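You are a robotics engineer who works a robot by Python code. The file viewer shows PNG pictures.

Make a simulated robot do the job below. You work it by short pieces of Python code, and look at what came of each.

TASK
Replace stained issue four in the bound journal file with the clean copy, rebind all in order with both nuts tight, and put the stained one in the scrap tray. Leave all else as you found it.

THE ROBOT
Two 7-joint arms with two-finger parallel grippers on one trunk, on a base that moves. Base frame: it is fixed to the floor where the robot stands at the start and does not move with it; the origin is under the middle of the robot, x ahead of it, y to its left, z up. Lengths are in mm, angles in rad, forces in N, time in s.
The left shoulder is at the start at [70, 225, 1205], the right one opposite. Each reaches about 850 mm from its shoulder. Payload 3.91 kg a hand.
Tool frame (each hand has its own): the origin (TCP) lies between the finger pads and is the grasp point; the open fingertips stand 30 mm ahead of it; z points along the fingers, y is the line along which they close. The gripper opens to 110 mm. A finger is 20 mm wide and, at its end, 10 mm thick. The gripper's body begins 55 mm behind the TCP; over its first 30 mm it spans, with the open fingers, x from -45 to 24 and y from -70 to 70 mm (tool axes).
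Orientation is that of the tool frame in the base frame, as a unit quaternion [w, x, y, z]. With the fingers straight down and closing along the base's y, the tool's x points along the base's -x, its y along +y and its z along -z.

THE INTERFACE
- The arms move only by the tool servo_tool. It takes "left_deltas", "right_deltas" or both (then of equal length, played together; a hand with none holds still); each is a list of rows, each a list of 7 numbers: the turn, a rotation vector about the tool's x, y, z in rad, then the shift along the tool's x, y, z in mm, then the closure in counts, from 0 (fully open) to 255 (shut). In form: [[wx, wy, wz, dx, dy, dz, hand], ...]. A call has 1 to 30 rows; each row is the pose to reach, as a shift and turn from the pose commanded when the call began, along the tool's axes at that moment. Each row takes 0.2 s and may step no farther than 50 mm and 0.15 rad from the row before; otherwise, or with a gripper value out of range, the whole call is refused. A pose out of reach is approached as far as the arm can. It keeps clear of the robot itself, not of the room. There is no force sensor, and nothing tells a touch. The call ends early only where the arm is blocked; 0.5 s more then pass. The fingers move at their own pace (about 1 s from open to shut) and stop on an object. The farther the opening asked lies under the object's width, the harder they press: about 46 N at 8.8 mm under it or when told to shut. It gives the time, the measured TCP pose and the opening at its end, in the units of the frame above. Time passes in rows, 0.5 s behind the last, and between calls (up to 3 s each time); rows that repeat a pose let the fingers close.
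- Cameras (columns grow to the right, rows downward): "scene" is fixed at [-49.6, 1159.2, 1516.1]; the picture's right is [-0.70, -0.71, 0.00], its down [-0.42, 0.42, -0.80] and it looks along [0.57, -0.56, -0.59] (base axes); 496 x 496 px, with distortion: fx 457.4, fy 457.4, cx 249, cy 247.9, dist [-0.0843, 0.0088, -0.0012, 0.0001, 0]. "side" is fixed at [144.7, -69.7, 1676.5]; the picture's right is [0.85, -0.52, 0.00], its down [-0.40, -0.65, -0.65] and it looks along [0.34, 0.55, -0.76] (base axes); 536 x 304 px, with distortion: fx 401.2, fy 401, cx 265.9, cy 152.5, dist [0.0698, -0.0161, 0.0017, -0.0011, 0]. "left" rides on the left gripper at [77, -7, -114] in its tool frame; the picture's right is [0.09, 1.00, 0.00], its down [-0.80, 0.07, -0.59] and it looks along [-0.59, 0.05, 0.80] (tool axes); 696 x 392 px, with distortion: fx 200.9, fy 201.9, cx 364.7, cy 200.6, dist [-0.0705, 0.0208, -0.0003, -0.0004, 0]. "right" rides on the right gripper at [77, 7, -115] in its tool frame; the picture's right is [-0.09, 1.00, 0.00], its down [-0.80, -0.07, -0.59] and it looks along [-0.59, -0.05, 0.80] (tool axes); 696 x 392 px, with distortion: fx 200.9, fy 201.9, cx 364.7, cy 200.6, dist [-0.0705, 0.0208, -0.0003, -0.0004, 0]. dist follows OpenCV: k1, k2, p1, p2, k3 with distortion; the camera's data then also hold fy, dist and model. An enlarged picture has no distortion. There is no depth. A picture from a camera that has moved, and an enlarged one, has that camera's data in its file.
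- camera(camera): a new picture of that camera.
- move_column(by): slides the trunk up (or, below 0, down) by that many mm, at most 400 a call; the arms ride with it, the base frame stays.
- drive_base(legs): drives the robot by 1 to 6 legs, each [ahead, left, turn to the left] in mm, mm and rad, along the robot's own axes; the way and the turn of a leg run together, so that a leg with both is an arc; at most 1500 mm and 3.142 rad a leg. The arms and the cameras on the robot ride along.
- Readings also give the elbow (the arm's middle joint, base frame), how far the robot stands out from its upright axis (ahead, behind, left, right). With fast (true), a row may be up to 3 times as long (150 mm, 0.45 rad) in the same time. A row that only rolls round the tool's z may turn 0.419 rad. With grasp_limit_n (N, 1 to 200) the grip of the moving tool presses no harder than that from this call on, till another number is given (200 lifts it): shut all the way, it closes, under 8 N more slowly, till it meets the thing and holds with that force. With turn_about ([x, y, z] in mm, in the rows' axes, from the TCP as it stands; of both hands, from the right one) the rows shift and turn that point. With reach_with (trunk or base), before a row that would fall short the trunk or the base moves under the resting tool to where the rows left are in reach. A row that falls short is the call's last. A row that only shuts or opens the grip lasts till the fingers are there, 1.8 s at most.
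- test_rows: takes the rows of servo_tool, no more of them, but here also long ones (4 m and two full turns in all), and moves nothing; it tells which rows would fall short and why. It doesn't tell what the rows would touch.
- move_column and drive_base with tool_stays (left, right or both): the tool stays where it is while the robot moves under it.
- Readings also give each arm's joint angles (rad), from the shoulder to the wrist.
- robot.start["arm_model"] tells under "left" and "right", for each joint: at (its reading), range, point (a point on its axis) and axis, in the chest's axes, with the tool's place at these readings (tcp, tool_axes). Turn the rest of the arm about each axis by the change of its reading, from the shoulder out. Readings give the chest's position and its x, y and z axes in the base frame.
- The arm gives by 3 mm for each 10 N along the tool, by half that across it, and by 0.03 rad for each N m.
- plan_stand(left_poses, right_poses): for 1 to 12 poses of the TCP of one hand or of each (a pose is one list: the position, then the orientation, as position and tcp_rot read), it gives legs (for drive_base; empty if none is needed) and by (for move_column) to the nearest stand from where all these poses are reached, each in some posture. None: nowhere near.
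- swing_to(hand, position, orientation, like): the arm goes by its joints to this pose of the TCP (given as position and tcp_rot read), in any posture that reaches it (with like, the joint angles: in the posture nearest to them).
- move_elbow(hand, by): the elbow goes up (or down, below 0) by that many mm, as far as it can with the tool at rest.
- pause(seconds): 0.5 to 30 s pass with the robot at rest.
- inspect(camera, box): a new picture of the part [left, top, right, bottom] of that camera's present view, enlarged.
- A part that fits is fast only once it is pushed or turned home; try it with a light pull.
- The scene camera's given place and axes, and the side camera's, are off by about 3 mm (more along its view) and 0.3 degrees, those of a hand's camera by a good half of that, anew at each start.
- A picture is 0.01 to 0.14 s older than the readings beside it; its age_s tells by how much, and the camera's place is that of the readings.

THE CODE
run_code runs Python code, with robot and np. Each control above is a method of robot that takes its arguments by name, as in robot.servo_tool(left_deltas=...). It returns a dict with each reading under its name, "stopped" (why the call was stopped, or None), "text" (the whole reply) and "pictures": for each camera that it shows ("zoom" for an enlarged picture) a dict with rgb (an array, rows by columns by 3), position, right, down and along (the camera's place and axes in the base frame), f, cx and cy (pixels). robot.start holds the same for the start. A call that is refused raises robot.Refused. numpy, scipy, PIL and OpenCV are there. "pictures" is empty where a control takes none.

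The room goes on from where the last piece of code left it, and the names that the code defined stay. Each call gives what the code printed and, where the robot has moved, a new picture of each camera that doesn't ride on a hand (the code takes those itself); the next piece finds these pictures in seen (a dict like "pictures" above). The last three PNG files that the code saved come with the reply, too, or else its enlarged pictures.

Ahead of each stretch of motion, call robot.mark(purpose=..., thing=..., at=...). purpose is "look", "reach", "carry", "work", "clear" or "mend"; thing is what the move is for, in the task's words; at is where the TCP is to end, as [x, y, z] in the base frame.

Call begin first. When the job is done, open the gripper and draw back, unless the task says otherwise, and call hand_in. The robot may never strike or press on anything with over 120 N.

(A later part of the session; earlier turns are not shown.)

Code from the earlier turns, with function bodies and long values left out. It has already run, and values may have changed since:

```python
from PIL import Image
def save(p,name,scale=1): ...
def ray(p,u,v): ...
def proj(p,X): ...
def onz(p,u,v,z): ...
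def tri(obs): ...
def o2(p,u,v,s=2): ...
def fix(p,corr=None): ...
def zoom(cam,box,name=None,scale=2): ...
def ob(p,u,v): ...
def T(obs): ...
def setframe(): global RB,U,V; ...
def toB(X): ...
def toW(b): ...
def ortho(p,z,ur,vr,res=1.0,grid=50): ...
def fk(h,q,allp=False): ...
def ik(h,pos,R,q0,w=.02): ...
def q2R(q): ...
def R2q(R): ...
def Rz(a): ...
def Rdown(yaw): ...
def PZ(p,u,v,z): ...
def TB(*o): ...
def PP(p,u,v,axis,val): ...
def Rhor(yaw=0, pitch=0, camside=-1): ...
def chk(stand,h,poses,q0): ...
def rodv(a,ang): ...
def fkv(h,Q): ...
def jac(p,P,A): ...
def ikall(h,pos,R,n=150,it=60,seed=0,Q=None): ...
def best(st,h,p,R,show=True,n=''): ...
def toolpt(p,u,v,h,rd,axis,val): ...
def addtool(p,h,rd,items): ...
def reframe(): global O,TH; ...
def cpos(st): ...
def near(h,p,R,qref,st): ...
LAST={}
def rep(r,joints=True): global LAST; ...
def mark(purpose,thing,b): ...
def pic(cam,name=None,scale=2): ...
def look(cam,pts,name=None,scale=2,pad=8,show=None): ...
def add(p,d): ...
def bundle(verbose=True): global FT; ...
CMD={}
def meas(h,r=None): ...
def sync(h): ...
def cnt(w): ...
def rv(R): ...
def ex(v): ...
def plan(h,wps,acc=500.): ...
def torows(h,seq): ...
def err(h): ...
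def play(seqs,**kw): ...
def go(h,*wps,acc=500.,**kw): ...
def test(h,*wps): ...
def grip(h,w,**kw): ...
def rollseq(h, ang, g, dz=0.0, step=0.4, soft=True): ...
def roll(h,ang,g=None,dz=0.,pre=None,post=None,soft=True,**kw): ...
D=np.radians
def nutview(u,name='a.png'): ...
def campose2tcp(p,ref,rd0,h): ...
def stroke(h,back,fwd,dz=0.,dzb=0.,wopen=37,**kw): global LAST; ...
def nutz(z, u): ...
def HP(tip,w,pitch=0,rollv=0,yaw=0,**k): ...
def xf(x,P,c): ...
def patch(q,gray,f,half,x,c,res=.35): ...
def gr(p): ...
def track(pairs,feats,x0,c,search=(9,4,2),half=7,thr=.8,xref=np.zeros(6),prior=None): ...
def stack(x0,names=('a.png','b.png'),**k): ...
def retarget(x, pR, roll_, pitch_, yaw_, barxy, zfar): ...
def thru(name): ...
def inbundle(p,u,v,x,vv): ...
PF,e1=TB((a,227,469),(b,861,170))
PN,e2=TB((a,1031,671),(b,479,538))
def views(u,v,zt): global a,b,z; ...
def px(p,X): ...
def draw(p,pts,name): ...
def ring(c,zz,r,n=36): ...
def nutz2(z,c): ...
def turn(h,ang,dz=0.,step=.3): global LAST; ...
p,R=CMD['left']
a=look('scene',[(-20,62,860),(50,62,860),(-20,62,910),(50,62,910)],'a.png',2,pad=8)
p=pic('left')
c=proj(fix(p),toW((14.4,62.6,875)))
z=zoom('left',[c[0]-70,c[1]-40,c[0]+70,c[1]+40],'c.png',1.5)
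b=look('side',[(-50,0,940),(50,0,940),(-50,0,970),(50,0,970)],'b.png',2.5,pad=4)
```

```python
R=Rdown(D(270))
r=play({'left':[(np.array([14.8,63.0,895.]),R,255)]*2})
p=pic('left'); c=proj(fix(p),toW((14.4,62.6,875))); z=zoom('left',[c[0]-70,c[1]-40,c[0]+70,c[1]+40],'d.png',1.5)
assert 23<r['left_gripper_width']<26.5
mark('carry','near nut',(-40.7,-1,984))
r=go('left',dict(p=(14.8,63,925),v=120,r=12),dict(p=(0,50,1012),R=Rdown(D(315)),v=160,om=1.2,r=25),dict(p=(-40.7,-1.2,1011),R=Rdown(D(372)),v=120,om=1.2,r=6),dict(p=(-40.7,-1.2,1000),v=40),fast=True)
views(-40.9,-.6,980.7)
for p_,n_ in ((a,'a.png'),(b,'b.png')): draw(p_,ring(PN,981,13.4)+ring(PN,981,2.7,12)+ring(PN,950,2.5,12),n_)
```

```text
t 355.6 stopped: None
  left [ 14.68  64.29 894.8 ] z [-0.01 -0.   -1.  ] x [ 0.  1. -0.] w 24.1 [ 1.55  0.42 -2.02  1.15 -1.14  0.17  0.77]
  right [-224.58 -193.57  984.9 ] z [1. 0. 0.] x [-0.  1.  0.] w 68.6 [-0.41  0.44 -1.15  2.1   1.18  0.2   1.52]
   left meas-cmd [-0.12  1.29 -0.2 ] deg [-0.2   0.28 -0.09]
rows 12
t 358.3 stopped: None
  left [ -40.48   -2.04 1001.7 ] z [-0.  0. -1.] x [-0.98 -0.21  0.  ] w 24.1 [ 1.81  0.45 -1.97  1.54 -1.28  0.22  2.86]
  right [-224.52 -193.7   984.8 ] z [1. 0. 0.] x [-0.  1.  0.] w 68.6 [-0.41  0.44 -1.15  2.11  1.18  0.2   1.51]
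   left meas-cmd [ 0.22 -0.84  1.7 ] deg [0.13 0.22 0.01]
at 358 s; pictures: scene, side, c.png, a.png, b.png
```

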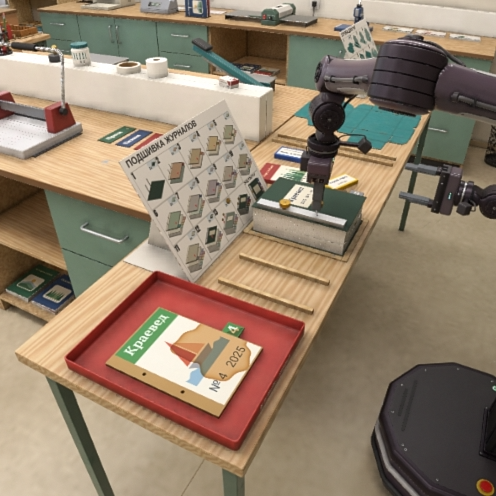

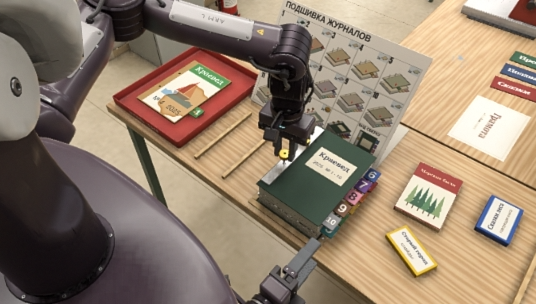

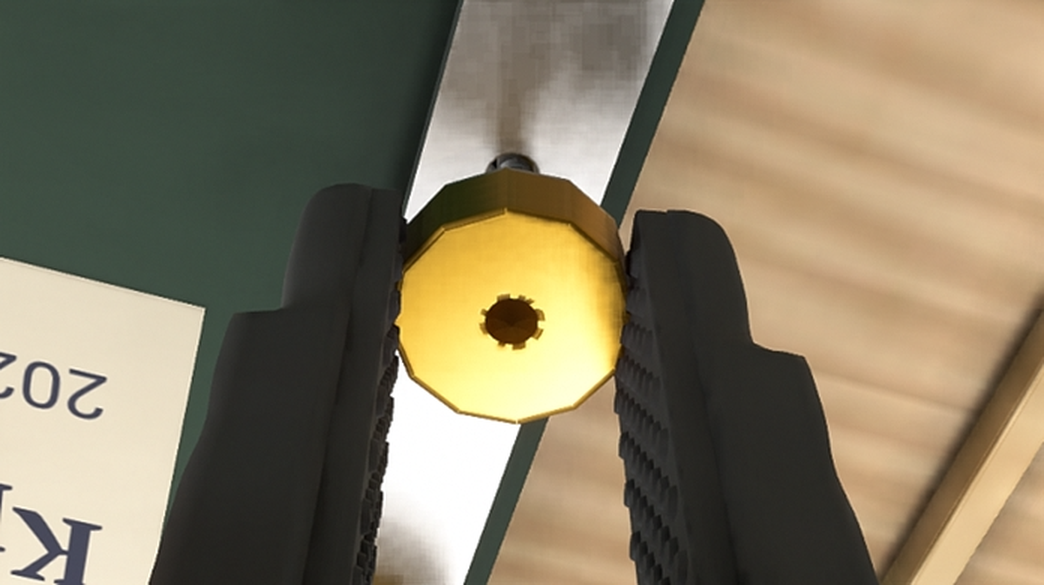

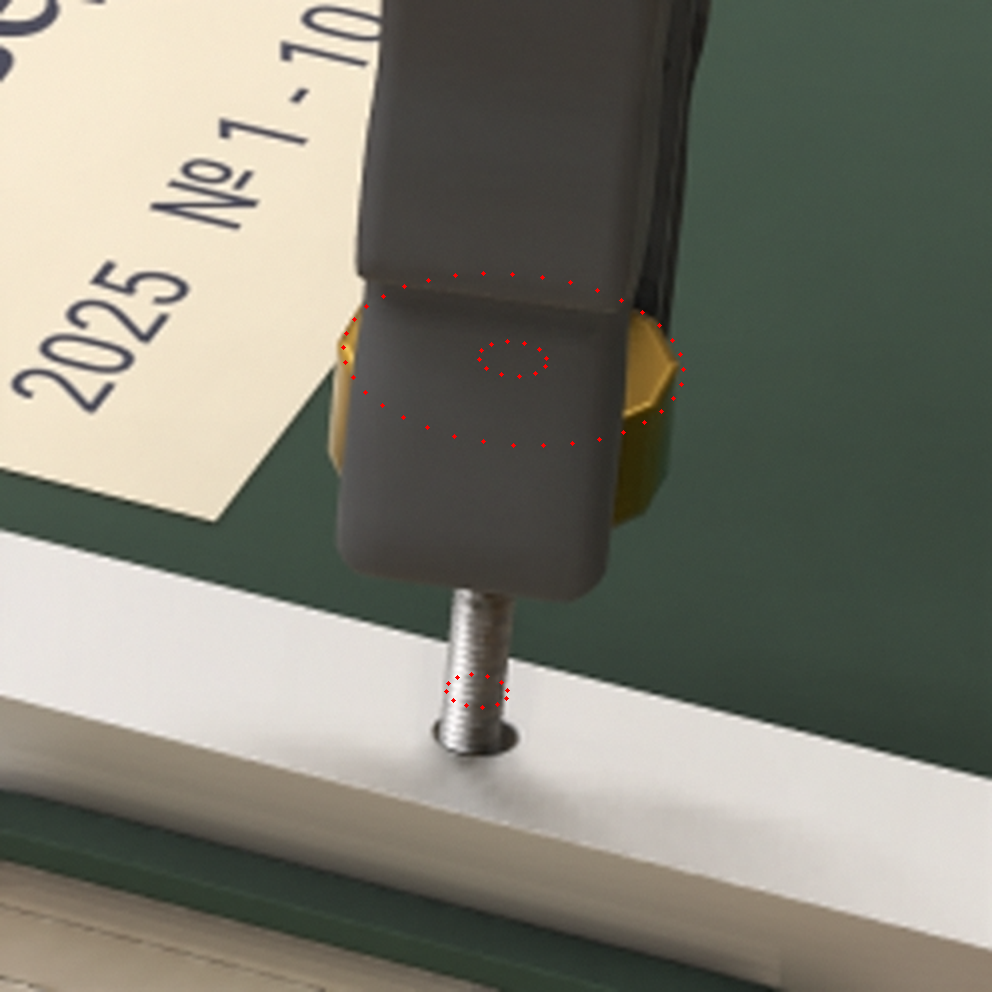

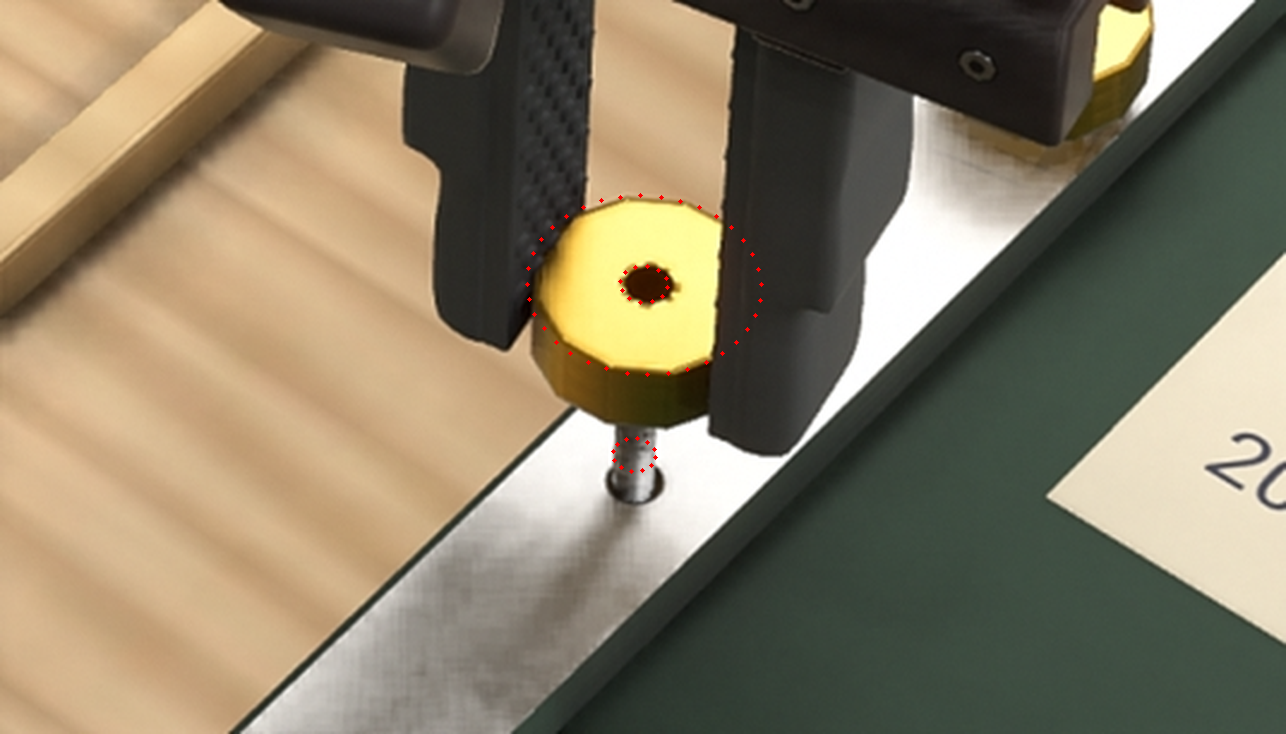

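```python
r=go('left',dict(p=(-41.0,-1.1,998),v=15),dict(p=(-41.0,-1.1,984),v=15))
views(-40.9,-.6,965)
for p_,n_ in ((a,'a.png'),(b,'b.png')): draw(p_,ring(PN,965.3,13.4)+ring(PN,965.3,2.7,12),n_)
```

```text
rows 6
t 359.8 stopped: None
  left [-40.99  -0.4  985.4 ] z [-0.  0. -1.] x [-0.98 -0.21  0.  ] w 24.1 [ 1.77  0.44 -1.98  1.53 -1.26  0.2   2.85]
  right [-224.58 -193.57  984.9 ] z [1. 0. 0.] x [-0.  1.  0.] w 68.6 [-0.41  0.44 -1.15  2.11  1.18  0.2   1.51]
   left meas-cmd [0.01 0.7  1.4 ] deg [ 0.13  0.22 -0.1 ]
at 360 s; pictures: scene, side, c.png, a.png, b.png
```

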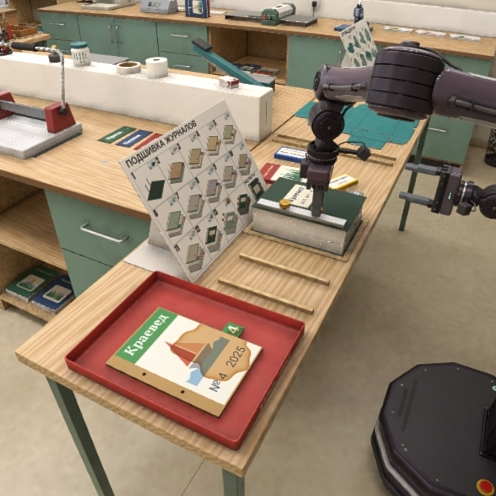

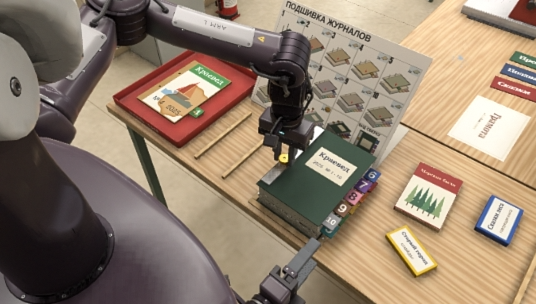

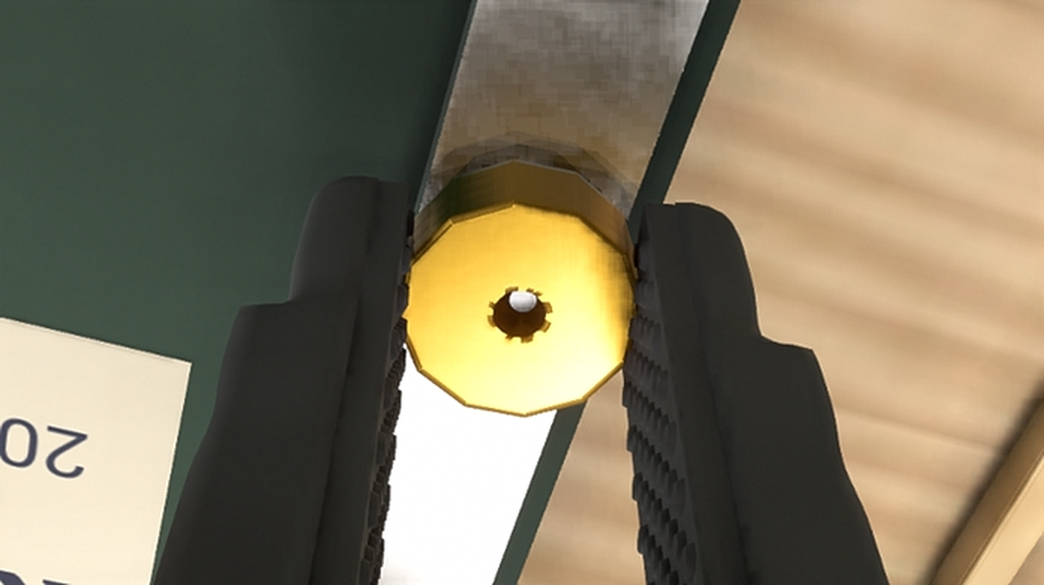

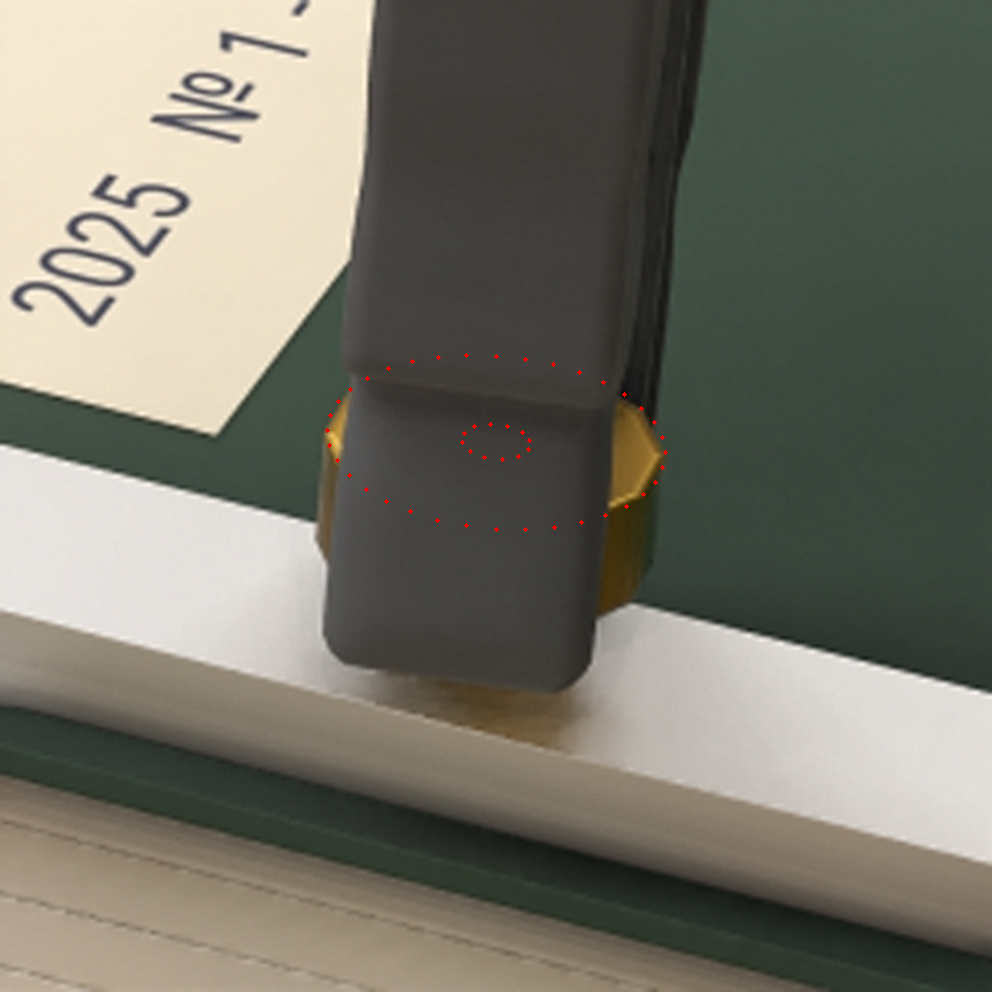

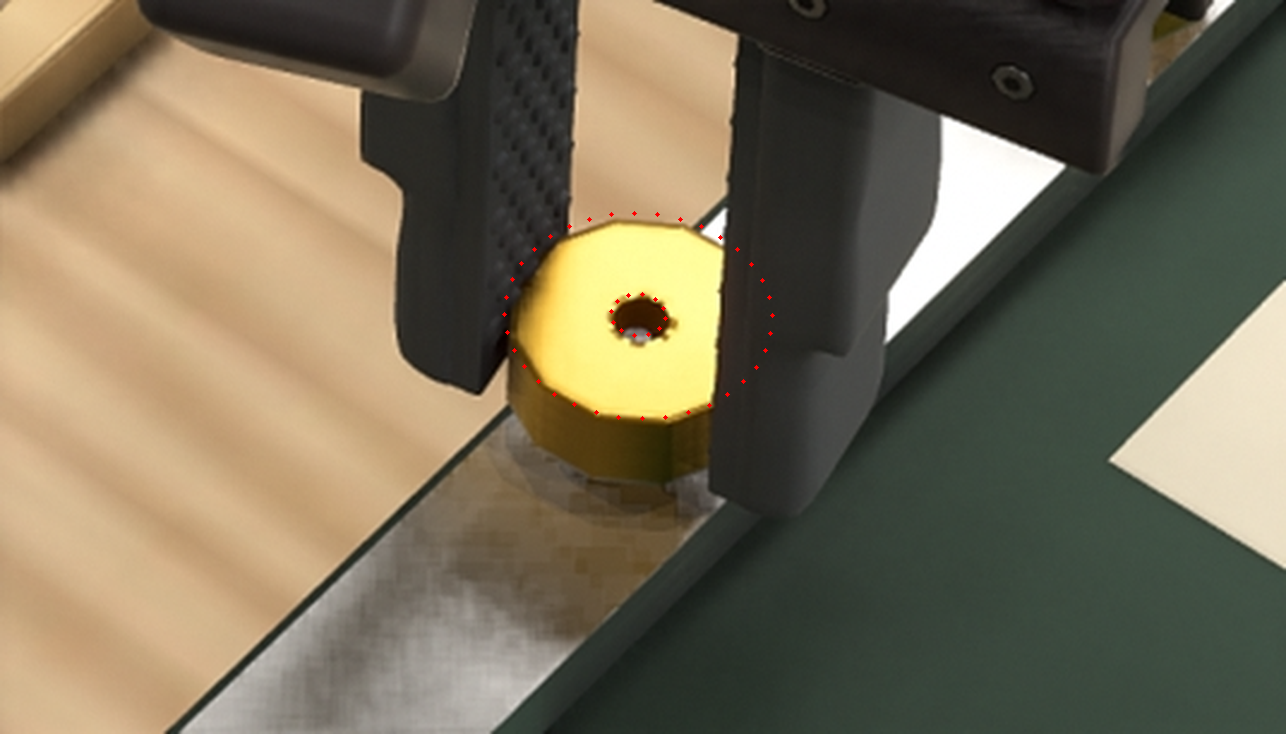

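```python
mark('work','near nut',(-41,-1,979.6))
p,R=CMD['left']; ang=D(-330); cum=rollseq('left',ang,255)
pe=np.array([-41.0,-1.0,981.7]); q=[]
for i,c in enumerate(cum):
    f=c/ang; q.append((np.array([p[0],p[1]+.1*f,p[2]-min(1,(i+1)/2)*1.4-.9*f]),R@Rz(-c),255))
rows=[[0.,0.,float(-c),0.,0.,float(p[2]-x[0][2]),255.] for c,x in zip(cum,q)]
rows[0][2]=min(rows[0][2],.14)
r=robot.servo_tool(left_deltas=rows); CMD['left']=(np.array([p[0],p[1],q[-1][0][2]]),R@Rz(-ang)); rep(r); err('left')
views(-40.9,-.6,963); print(nutz2(b,PN))
r=stroke('left',D(330),D(-330),dz=-0.6)
views(-40.9,-.6,963); print(nutz2(b,PN))
```

```text
t 363.5 stopped: None
  left [-40.48  -0.46 983.1 ] z [ 0.  0. -1.] x [-0.75 -0.66 -0.  ] w 24.1 [ 1.97  0.34 -2.3   1.59 -0.97  0.36 -2.76]
  right [-224.8 -193.6  984.9] z [1. 0. 0.] x [-0.  1.  0.] w 68.6 [-0.41  0.44 -1.15  2.1   1.18  0.2   1.52]
   left meas-cmd [0.52 0.64 1.4 ] deg [ 0.02 -0.11 -0.38]
(np.float64(962.8), array([962.9, 962.5, 962.9]))
t 371.2 [-41.62  -0.4  981.8 ] w 25.7 j7 -2.759 err [-0.62  0.7   0.7 ] [-0.11 -0.02  0.19]
(np.float64(962.08), array([962.2, 961.8, 962.2]))
at 371 s; pictures: scene, side, a.png, b.png, c.png
```

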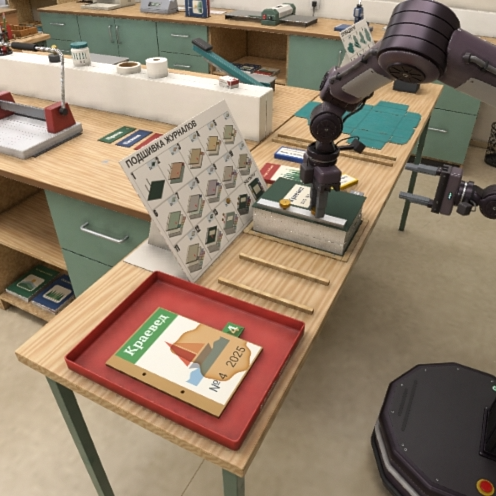

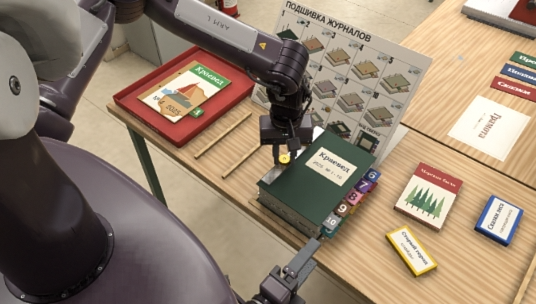

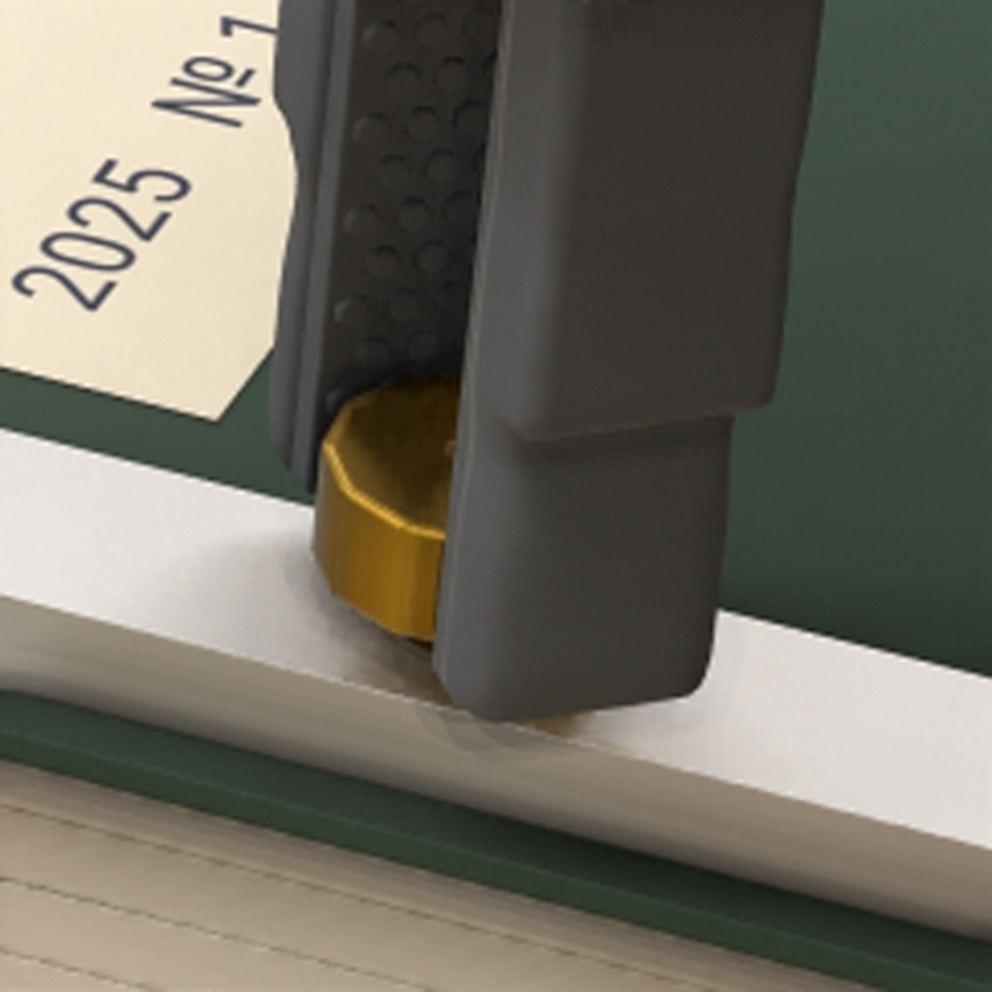

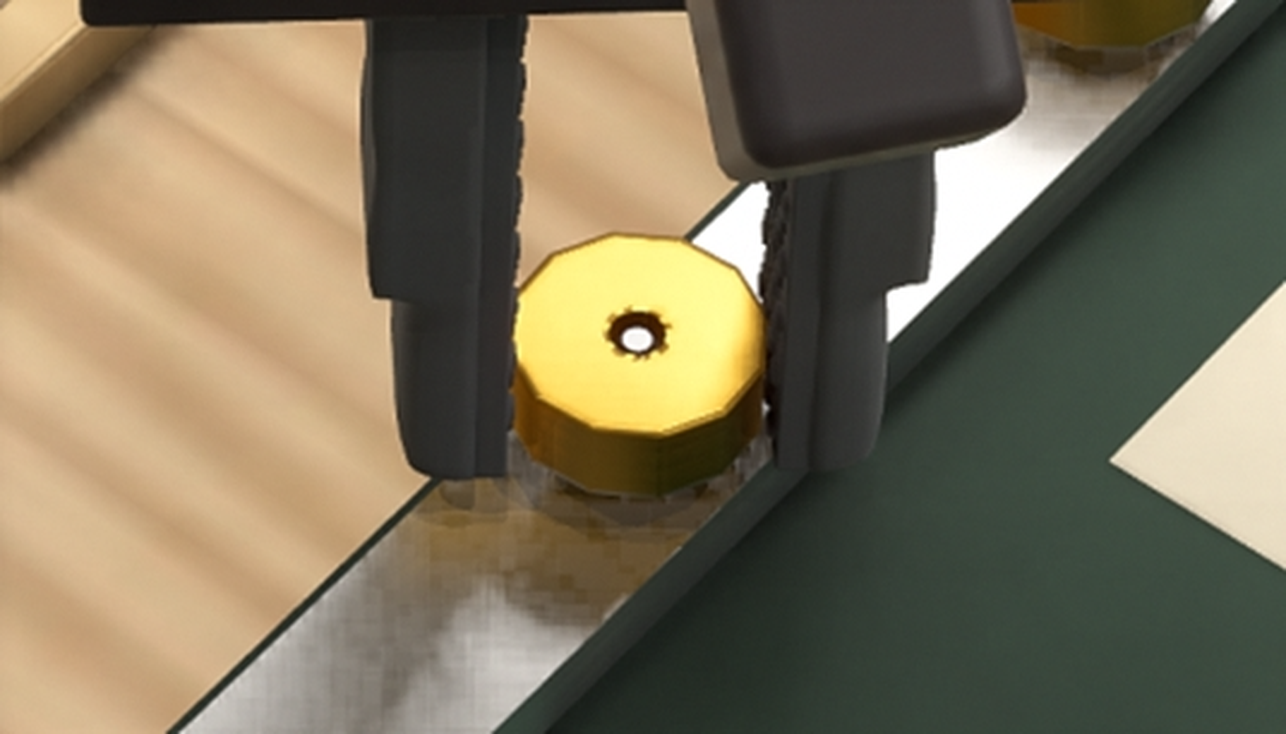

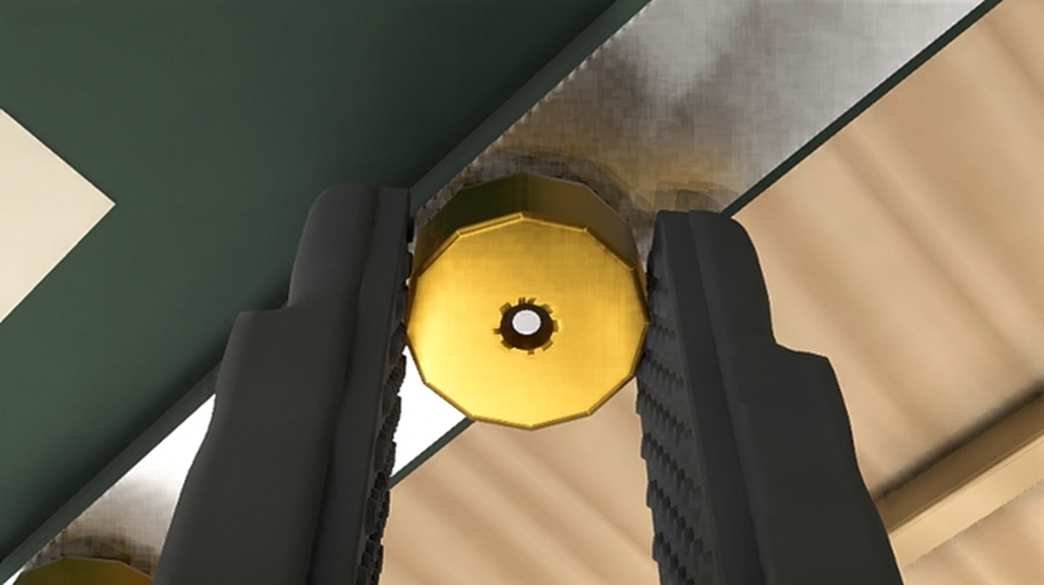

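```python
for i in range(2):
    r=stroke('left',D(330),D(-330),dz=-0.6)
    views(-40.9,-.6,963); print(nutz2(b,PN))
```

```text
t 379.0 [-41.46  -0.24 981.8 ] w 25.7 j7 -2.731 err [-0.46  0.86  1.3 ] [-0.11 -0.02  0.03]
(np.float64(961.28), array([961.4, 961. , 961.4]))
t 386.6 [-40.55  -1.92 980.3 ] w 24.2 j7 -2.745 err [ 0.45 -0.82  0.4 ] [ 0.02 -0.11  0.03]
(np.float64(960.53), array([960.6, 960.3, 960.7]))
at 387 s; pictures: scene, side, a.png, b.png, c.png
```

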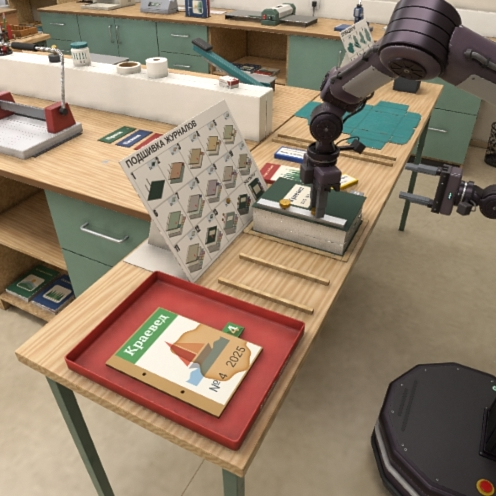

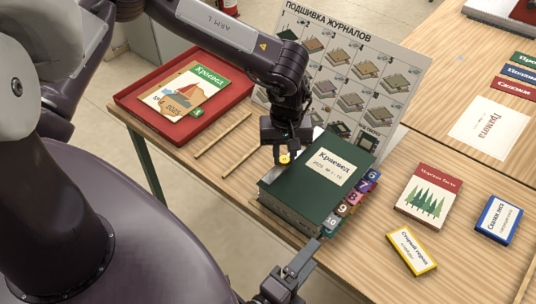

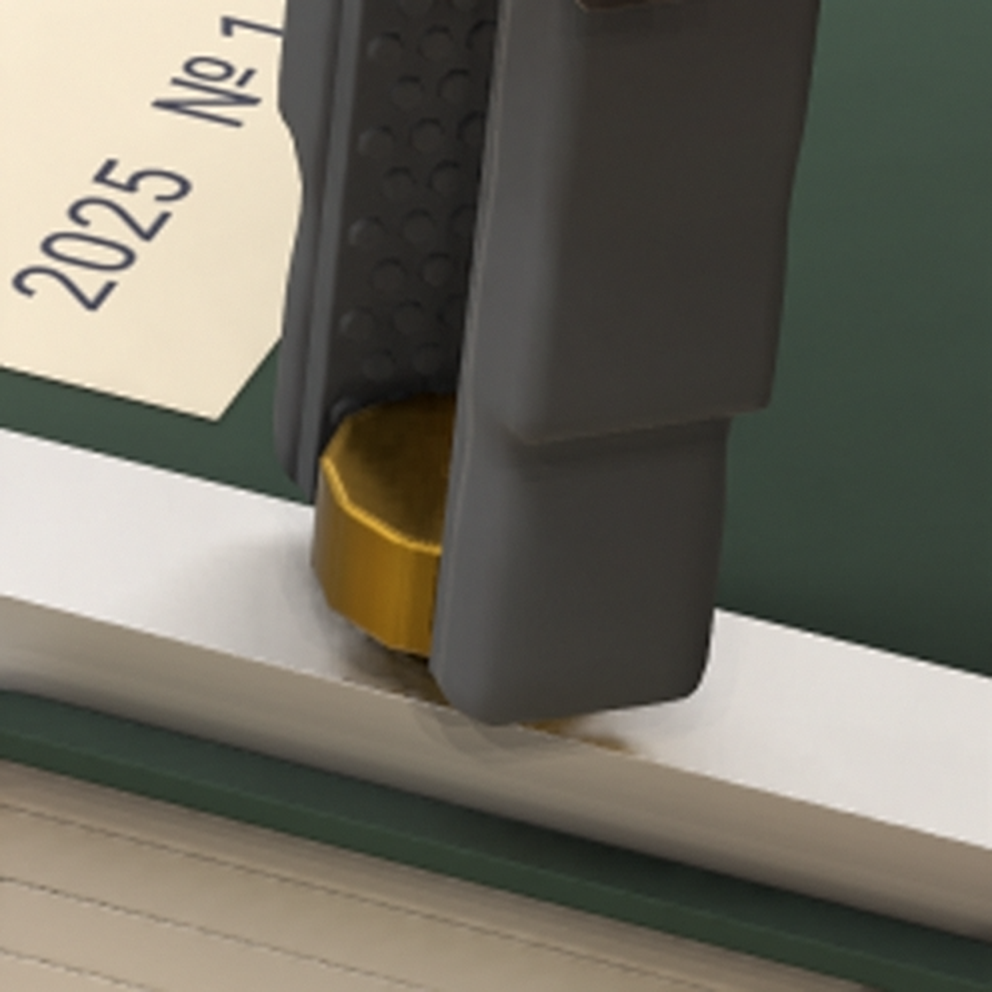

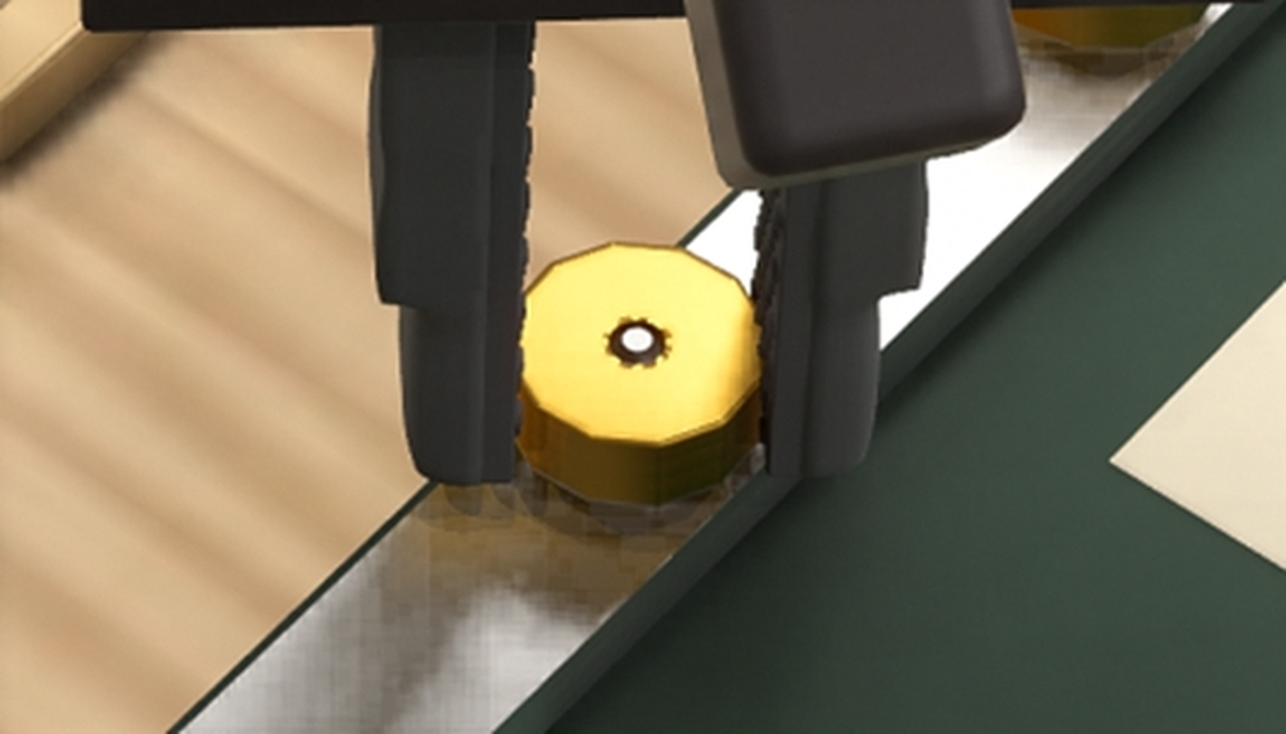

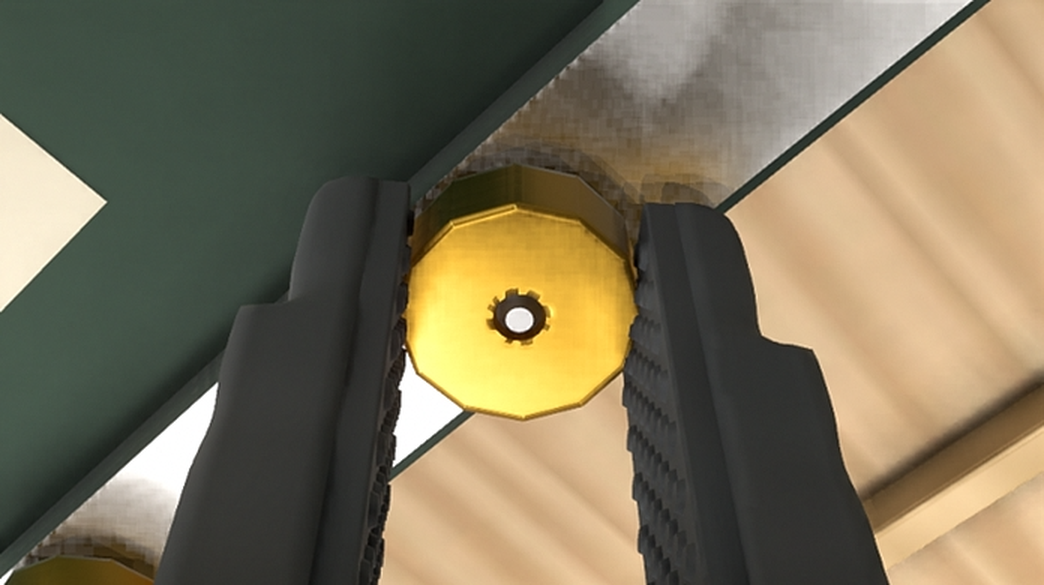

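```python
def hshot(u,v):
    p=pic('left'); c=proj(fix(p),toW((u,v,961))); return zoom('left',[c[0]-35,c[1]-22,c[0]+35,c[1]+18],None,1)
r=stroke('left',D(315),D(-255),dz=-0.35)
HS=[hshot(-40.9,-.6)]
for i in range(3):
    r,e=turn('left',D(-20),dz=-.02); HS.append(hshot(-40.9,-.6))
    if e>1.5 or r['left_gripper_width']>24.9 or r['stopped']: break
def sheet(L,name):
    ims=[x['rgb'][:390,:696] for x in L]; h=min(i.shape[0] for i in ims); ims=[i[:h] for i in ims]
    if len(ims)%2: ims.append(ims[0]*0)
    Image.fromarray(np.vstack([np.hstack(ims[i:i+2]) for i in range(0,len(ims),2)])).save(name)
views(-40.9,-.6,963); print(nutz2(b,PN)); sheet(HS,'c.png')
```

```text
t 393.9 [-40.14  -1.95 980.2 ] w 24.2 j7 -1.738 err [ 0.86 -0.85  0.65] [-0.09 -0.08  0.03]
t 394.7 [-40.23  -1.92 980.1 ] w 24.2 j7 -2.086 err [ 0.77 -0.82  0.57] [-0.04 -0.16  0.07]
t 395.4 [-40.42  -1.86 980.1 ] w 24.2 j7 -2.428 err [ 0.58 -0.76  0.59] [-0.17 -0.19  0.35]
t 396.1 [-40.52  -1.82 980.1 ] w 24.2 j7 -2.747 err [ 0.48 -0.72  0.61] [-0.11 -0.02  0.19]
(np.float64(959.67), array([959.4, 960. , 959.5]))
at 396 s; pictures: scene, side, a.png, b.png, c.png
```

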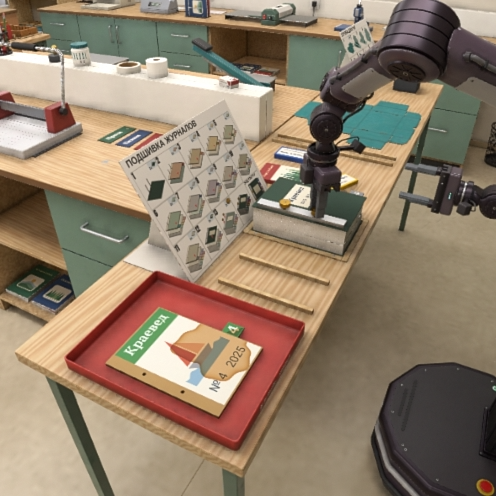

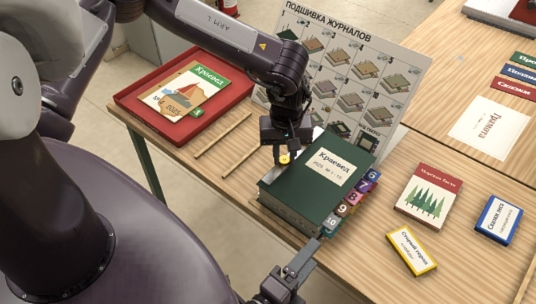

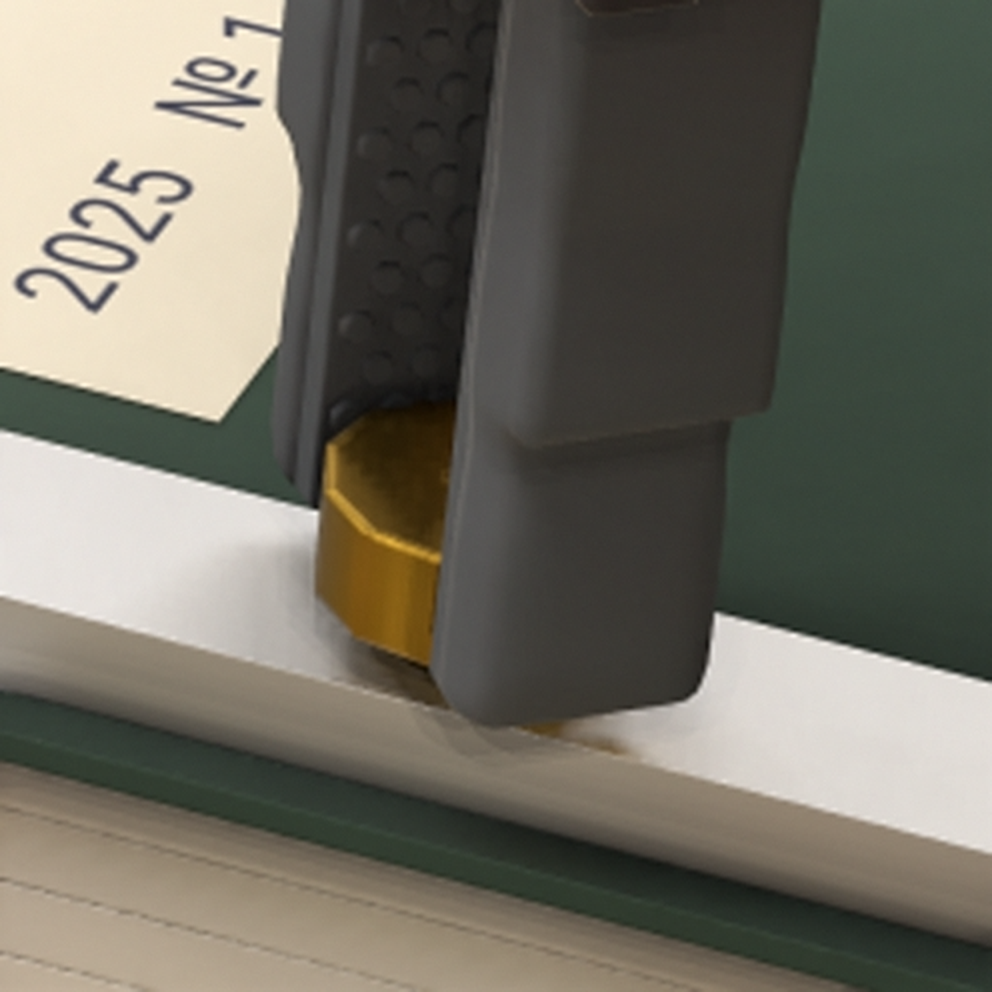

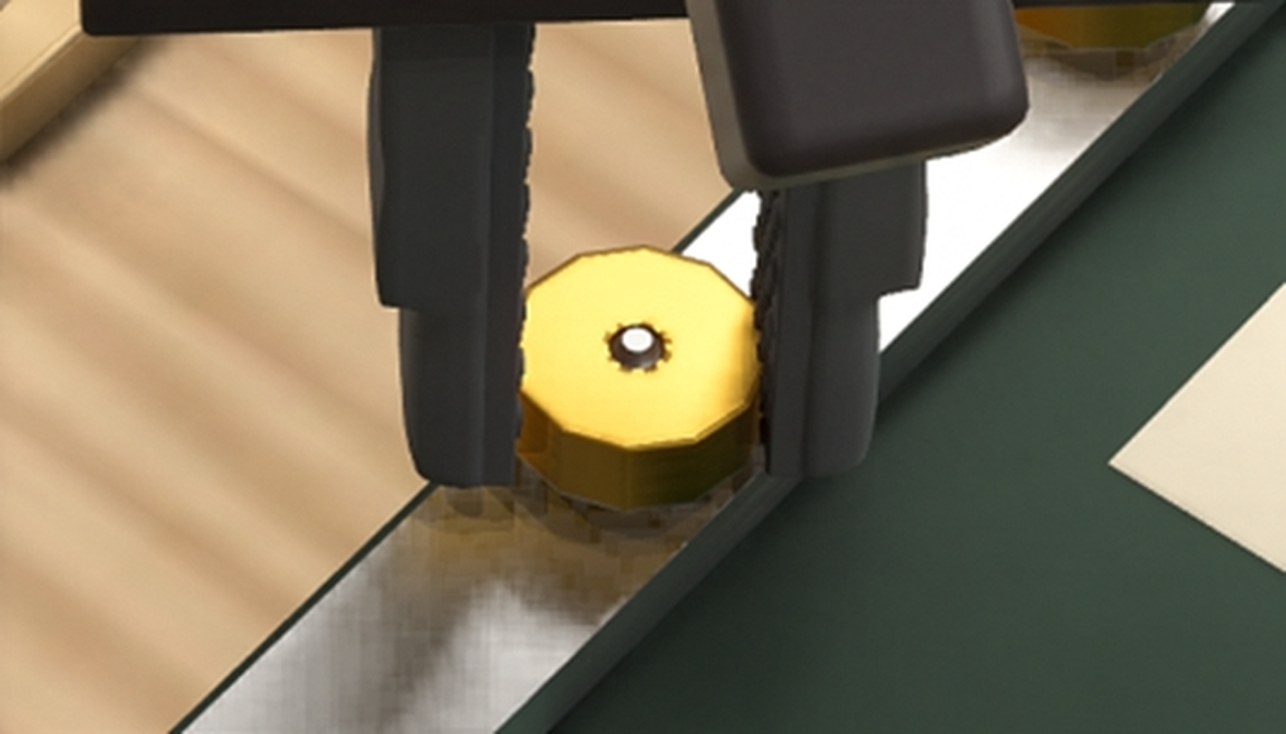

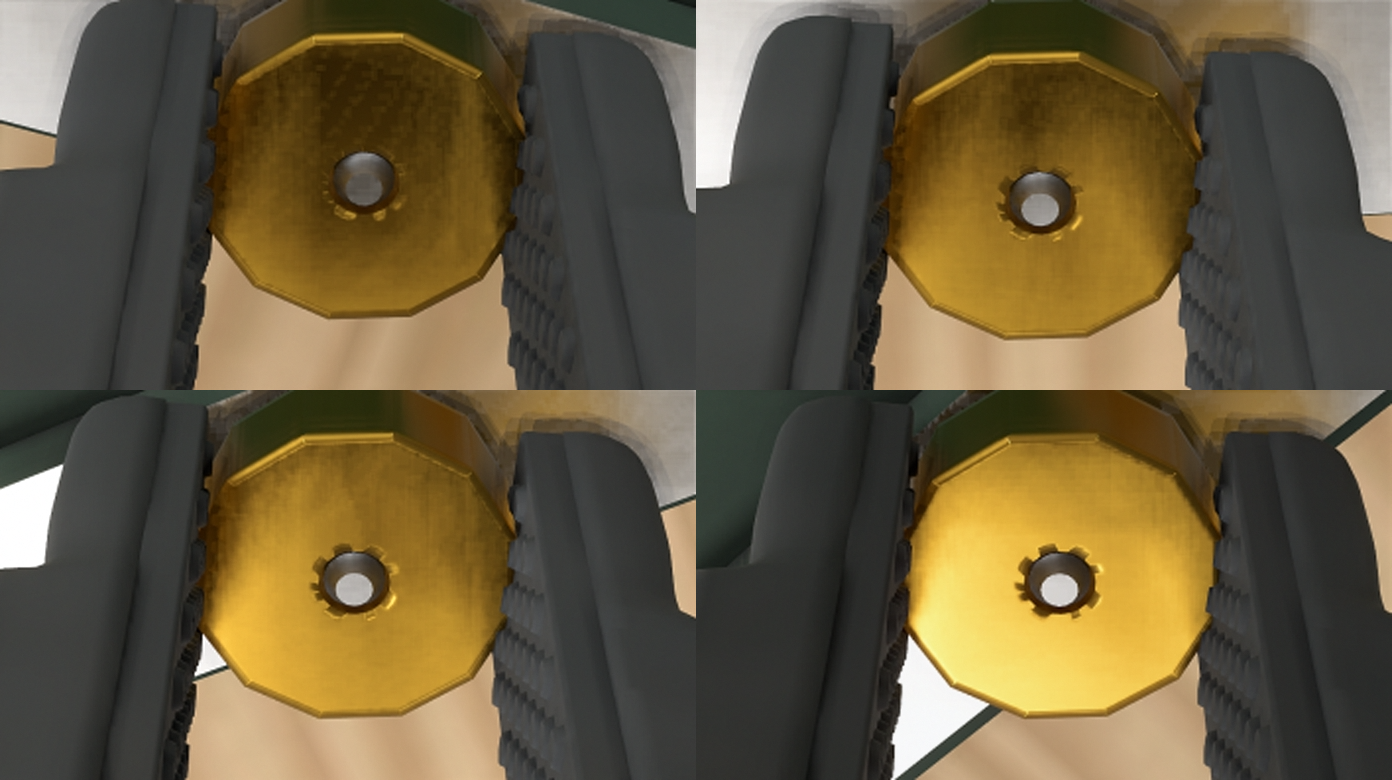

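```python
r=stroke('left',D(135),D(-20),dz=0)
HS=[hshot(-40.9,-.6)]
for i in range(5):
    if r['left_gripper_width']>24.9 or r['stopped']: break
    r,e=turn('left',D(-18),dz=-.02); HS.append(hshot(-40.9,-.6))
    if e>1.5: break
views(-40.9,-.6,963); print(nutz2(b,PN)); sheet(HS,'c.png')
```

```text
t 399.6 [-40.52  -1.51 980.5 ] w 24.2 j7 -0.873 err [ 0.48 -0.41  1.01] [ 0.11 -0.04  0.62]
t 400.3 [-40.48  -1.41 980.5 ] w 24.2 j7 -1.162 err [ 0.52 -0.31  1.03] [ 0.1  -0.06  0.51]
t 401.0 [-40.89   0.2  980.3 ] w 24.2 j7 -1.456 err [0.11 1.3  0.85] [ 0.02 -0.16  0.75]
t 401.7 [-40.8    0.17 980.2 ] w 24.2 j7 -1.749 err [0.2  1.27 0.77] [ 0.08 -0.08  0.88]
t 402.4 [-40.7    0.14 980.2 ] w 24.2 j7 -2.028 err [0.3  1.24 0.79] [ 0.16 -0.03  0.9 ]
t 403.1 [-40.51   0.07 980.2 ] w 24.2 j7 -2.347 err [0.49 1.17 0.81] [-0.05  0.1   0.8 ]
(np.float64(959.45), array([959.4, 959.4, 959.5]))
at 403 s; pictures: scene, side, a.png, b.png, c.png
```

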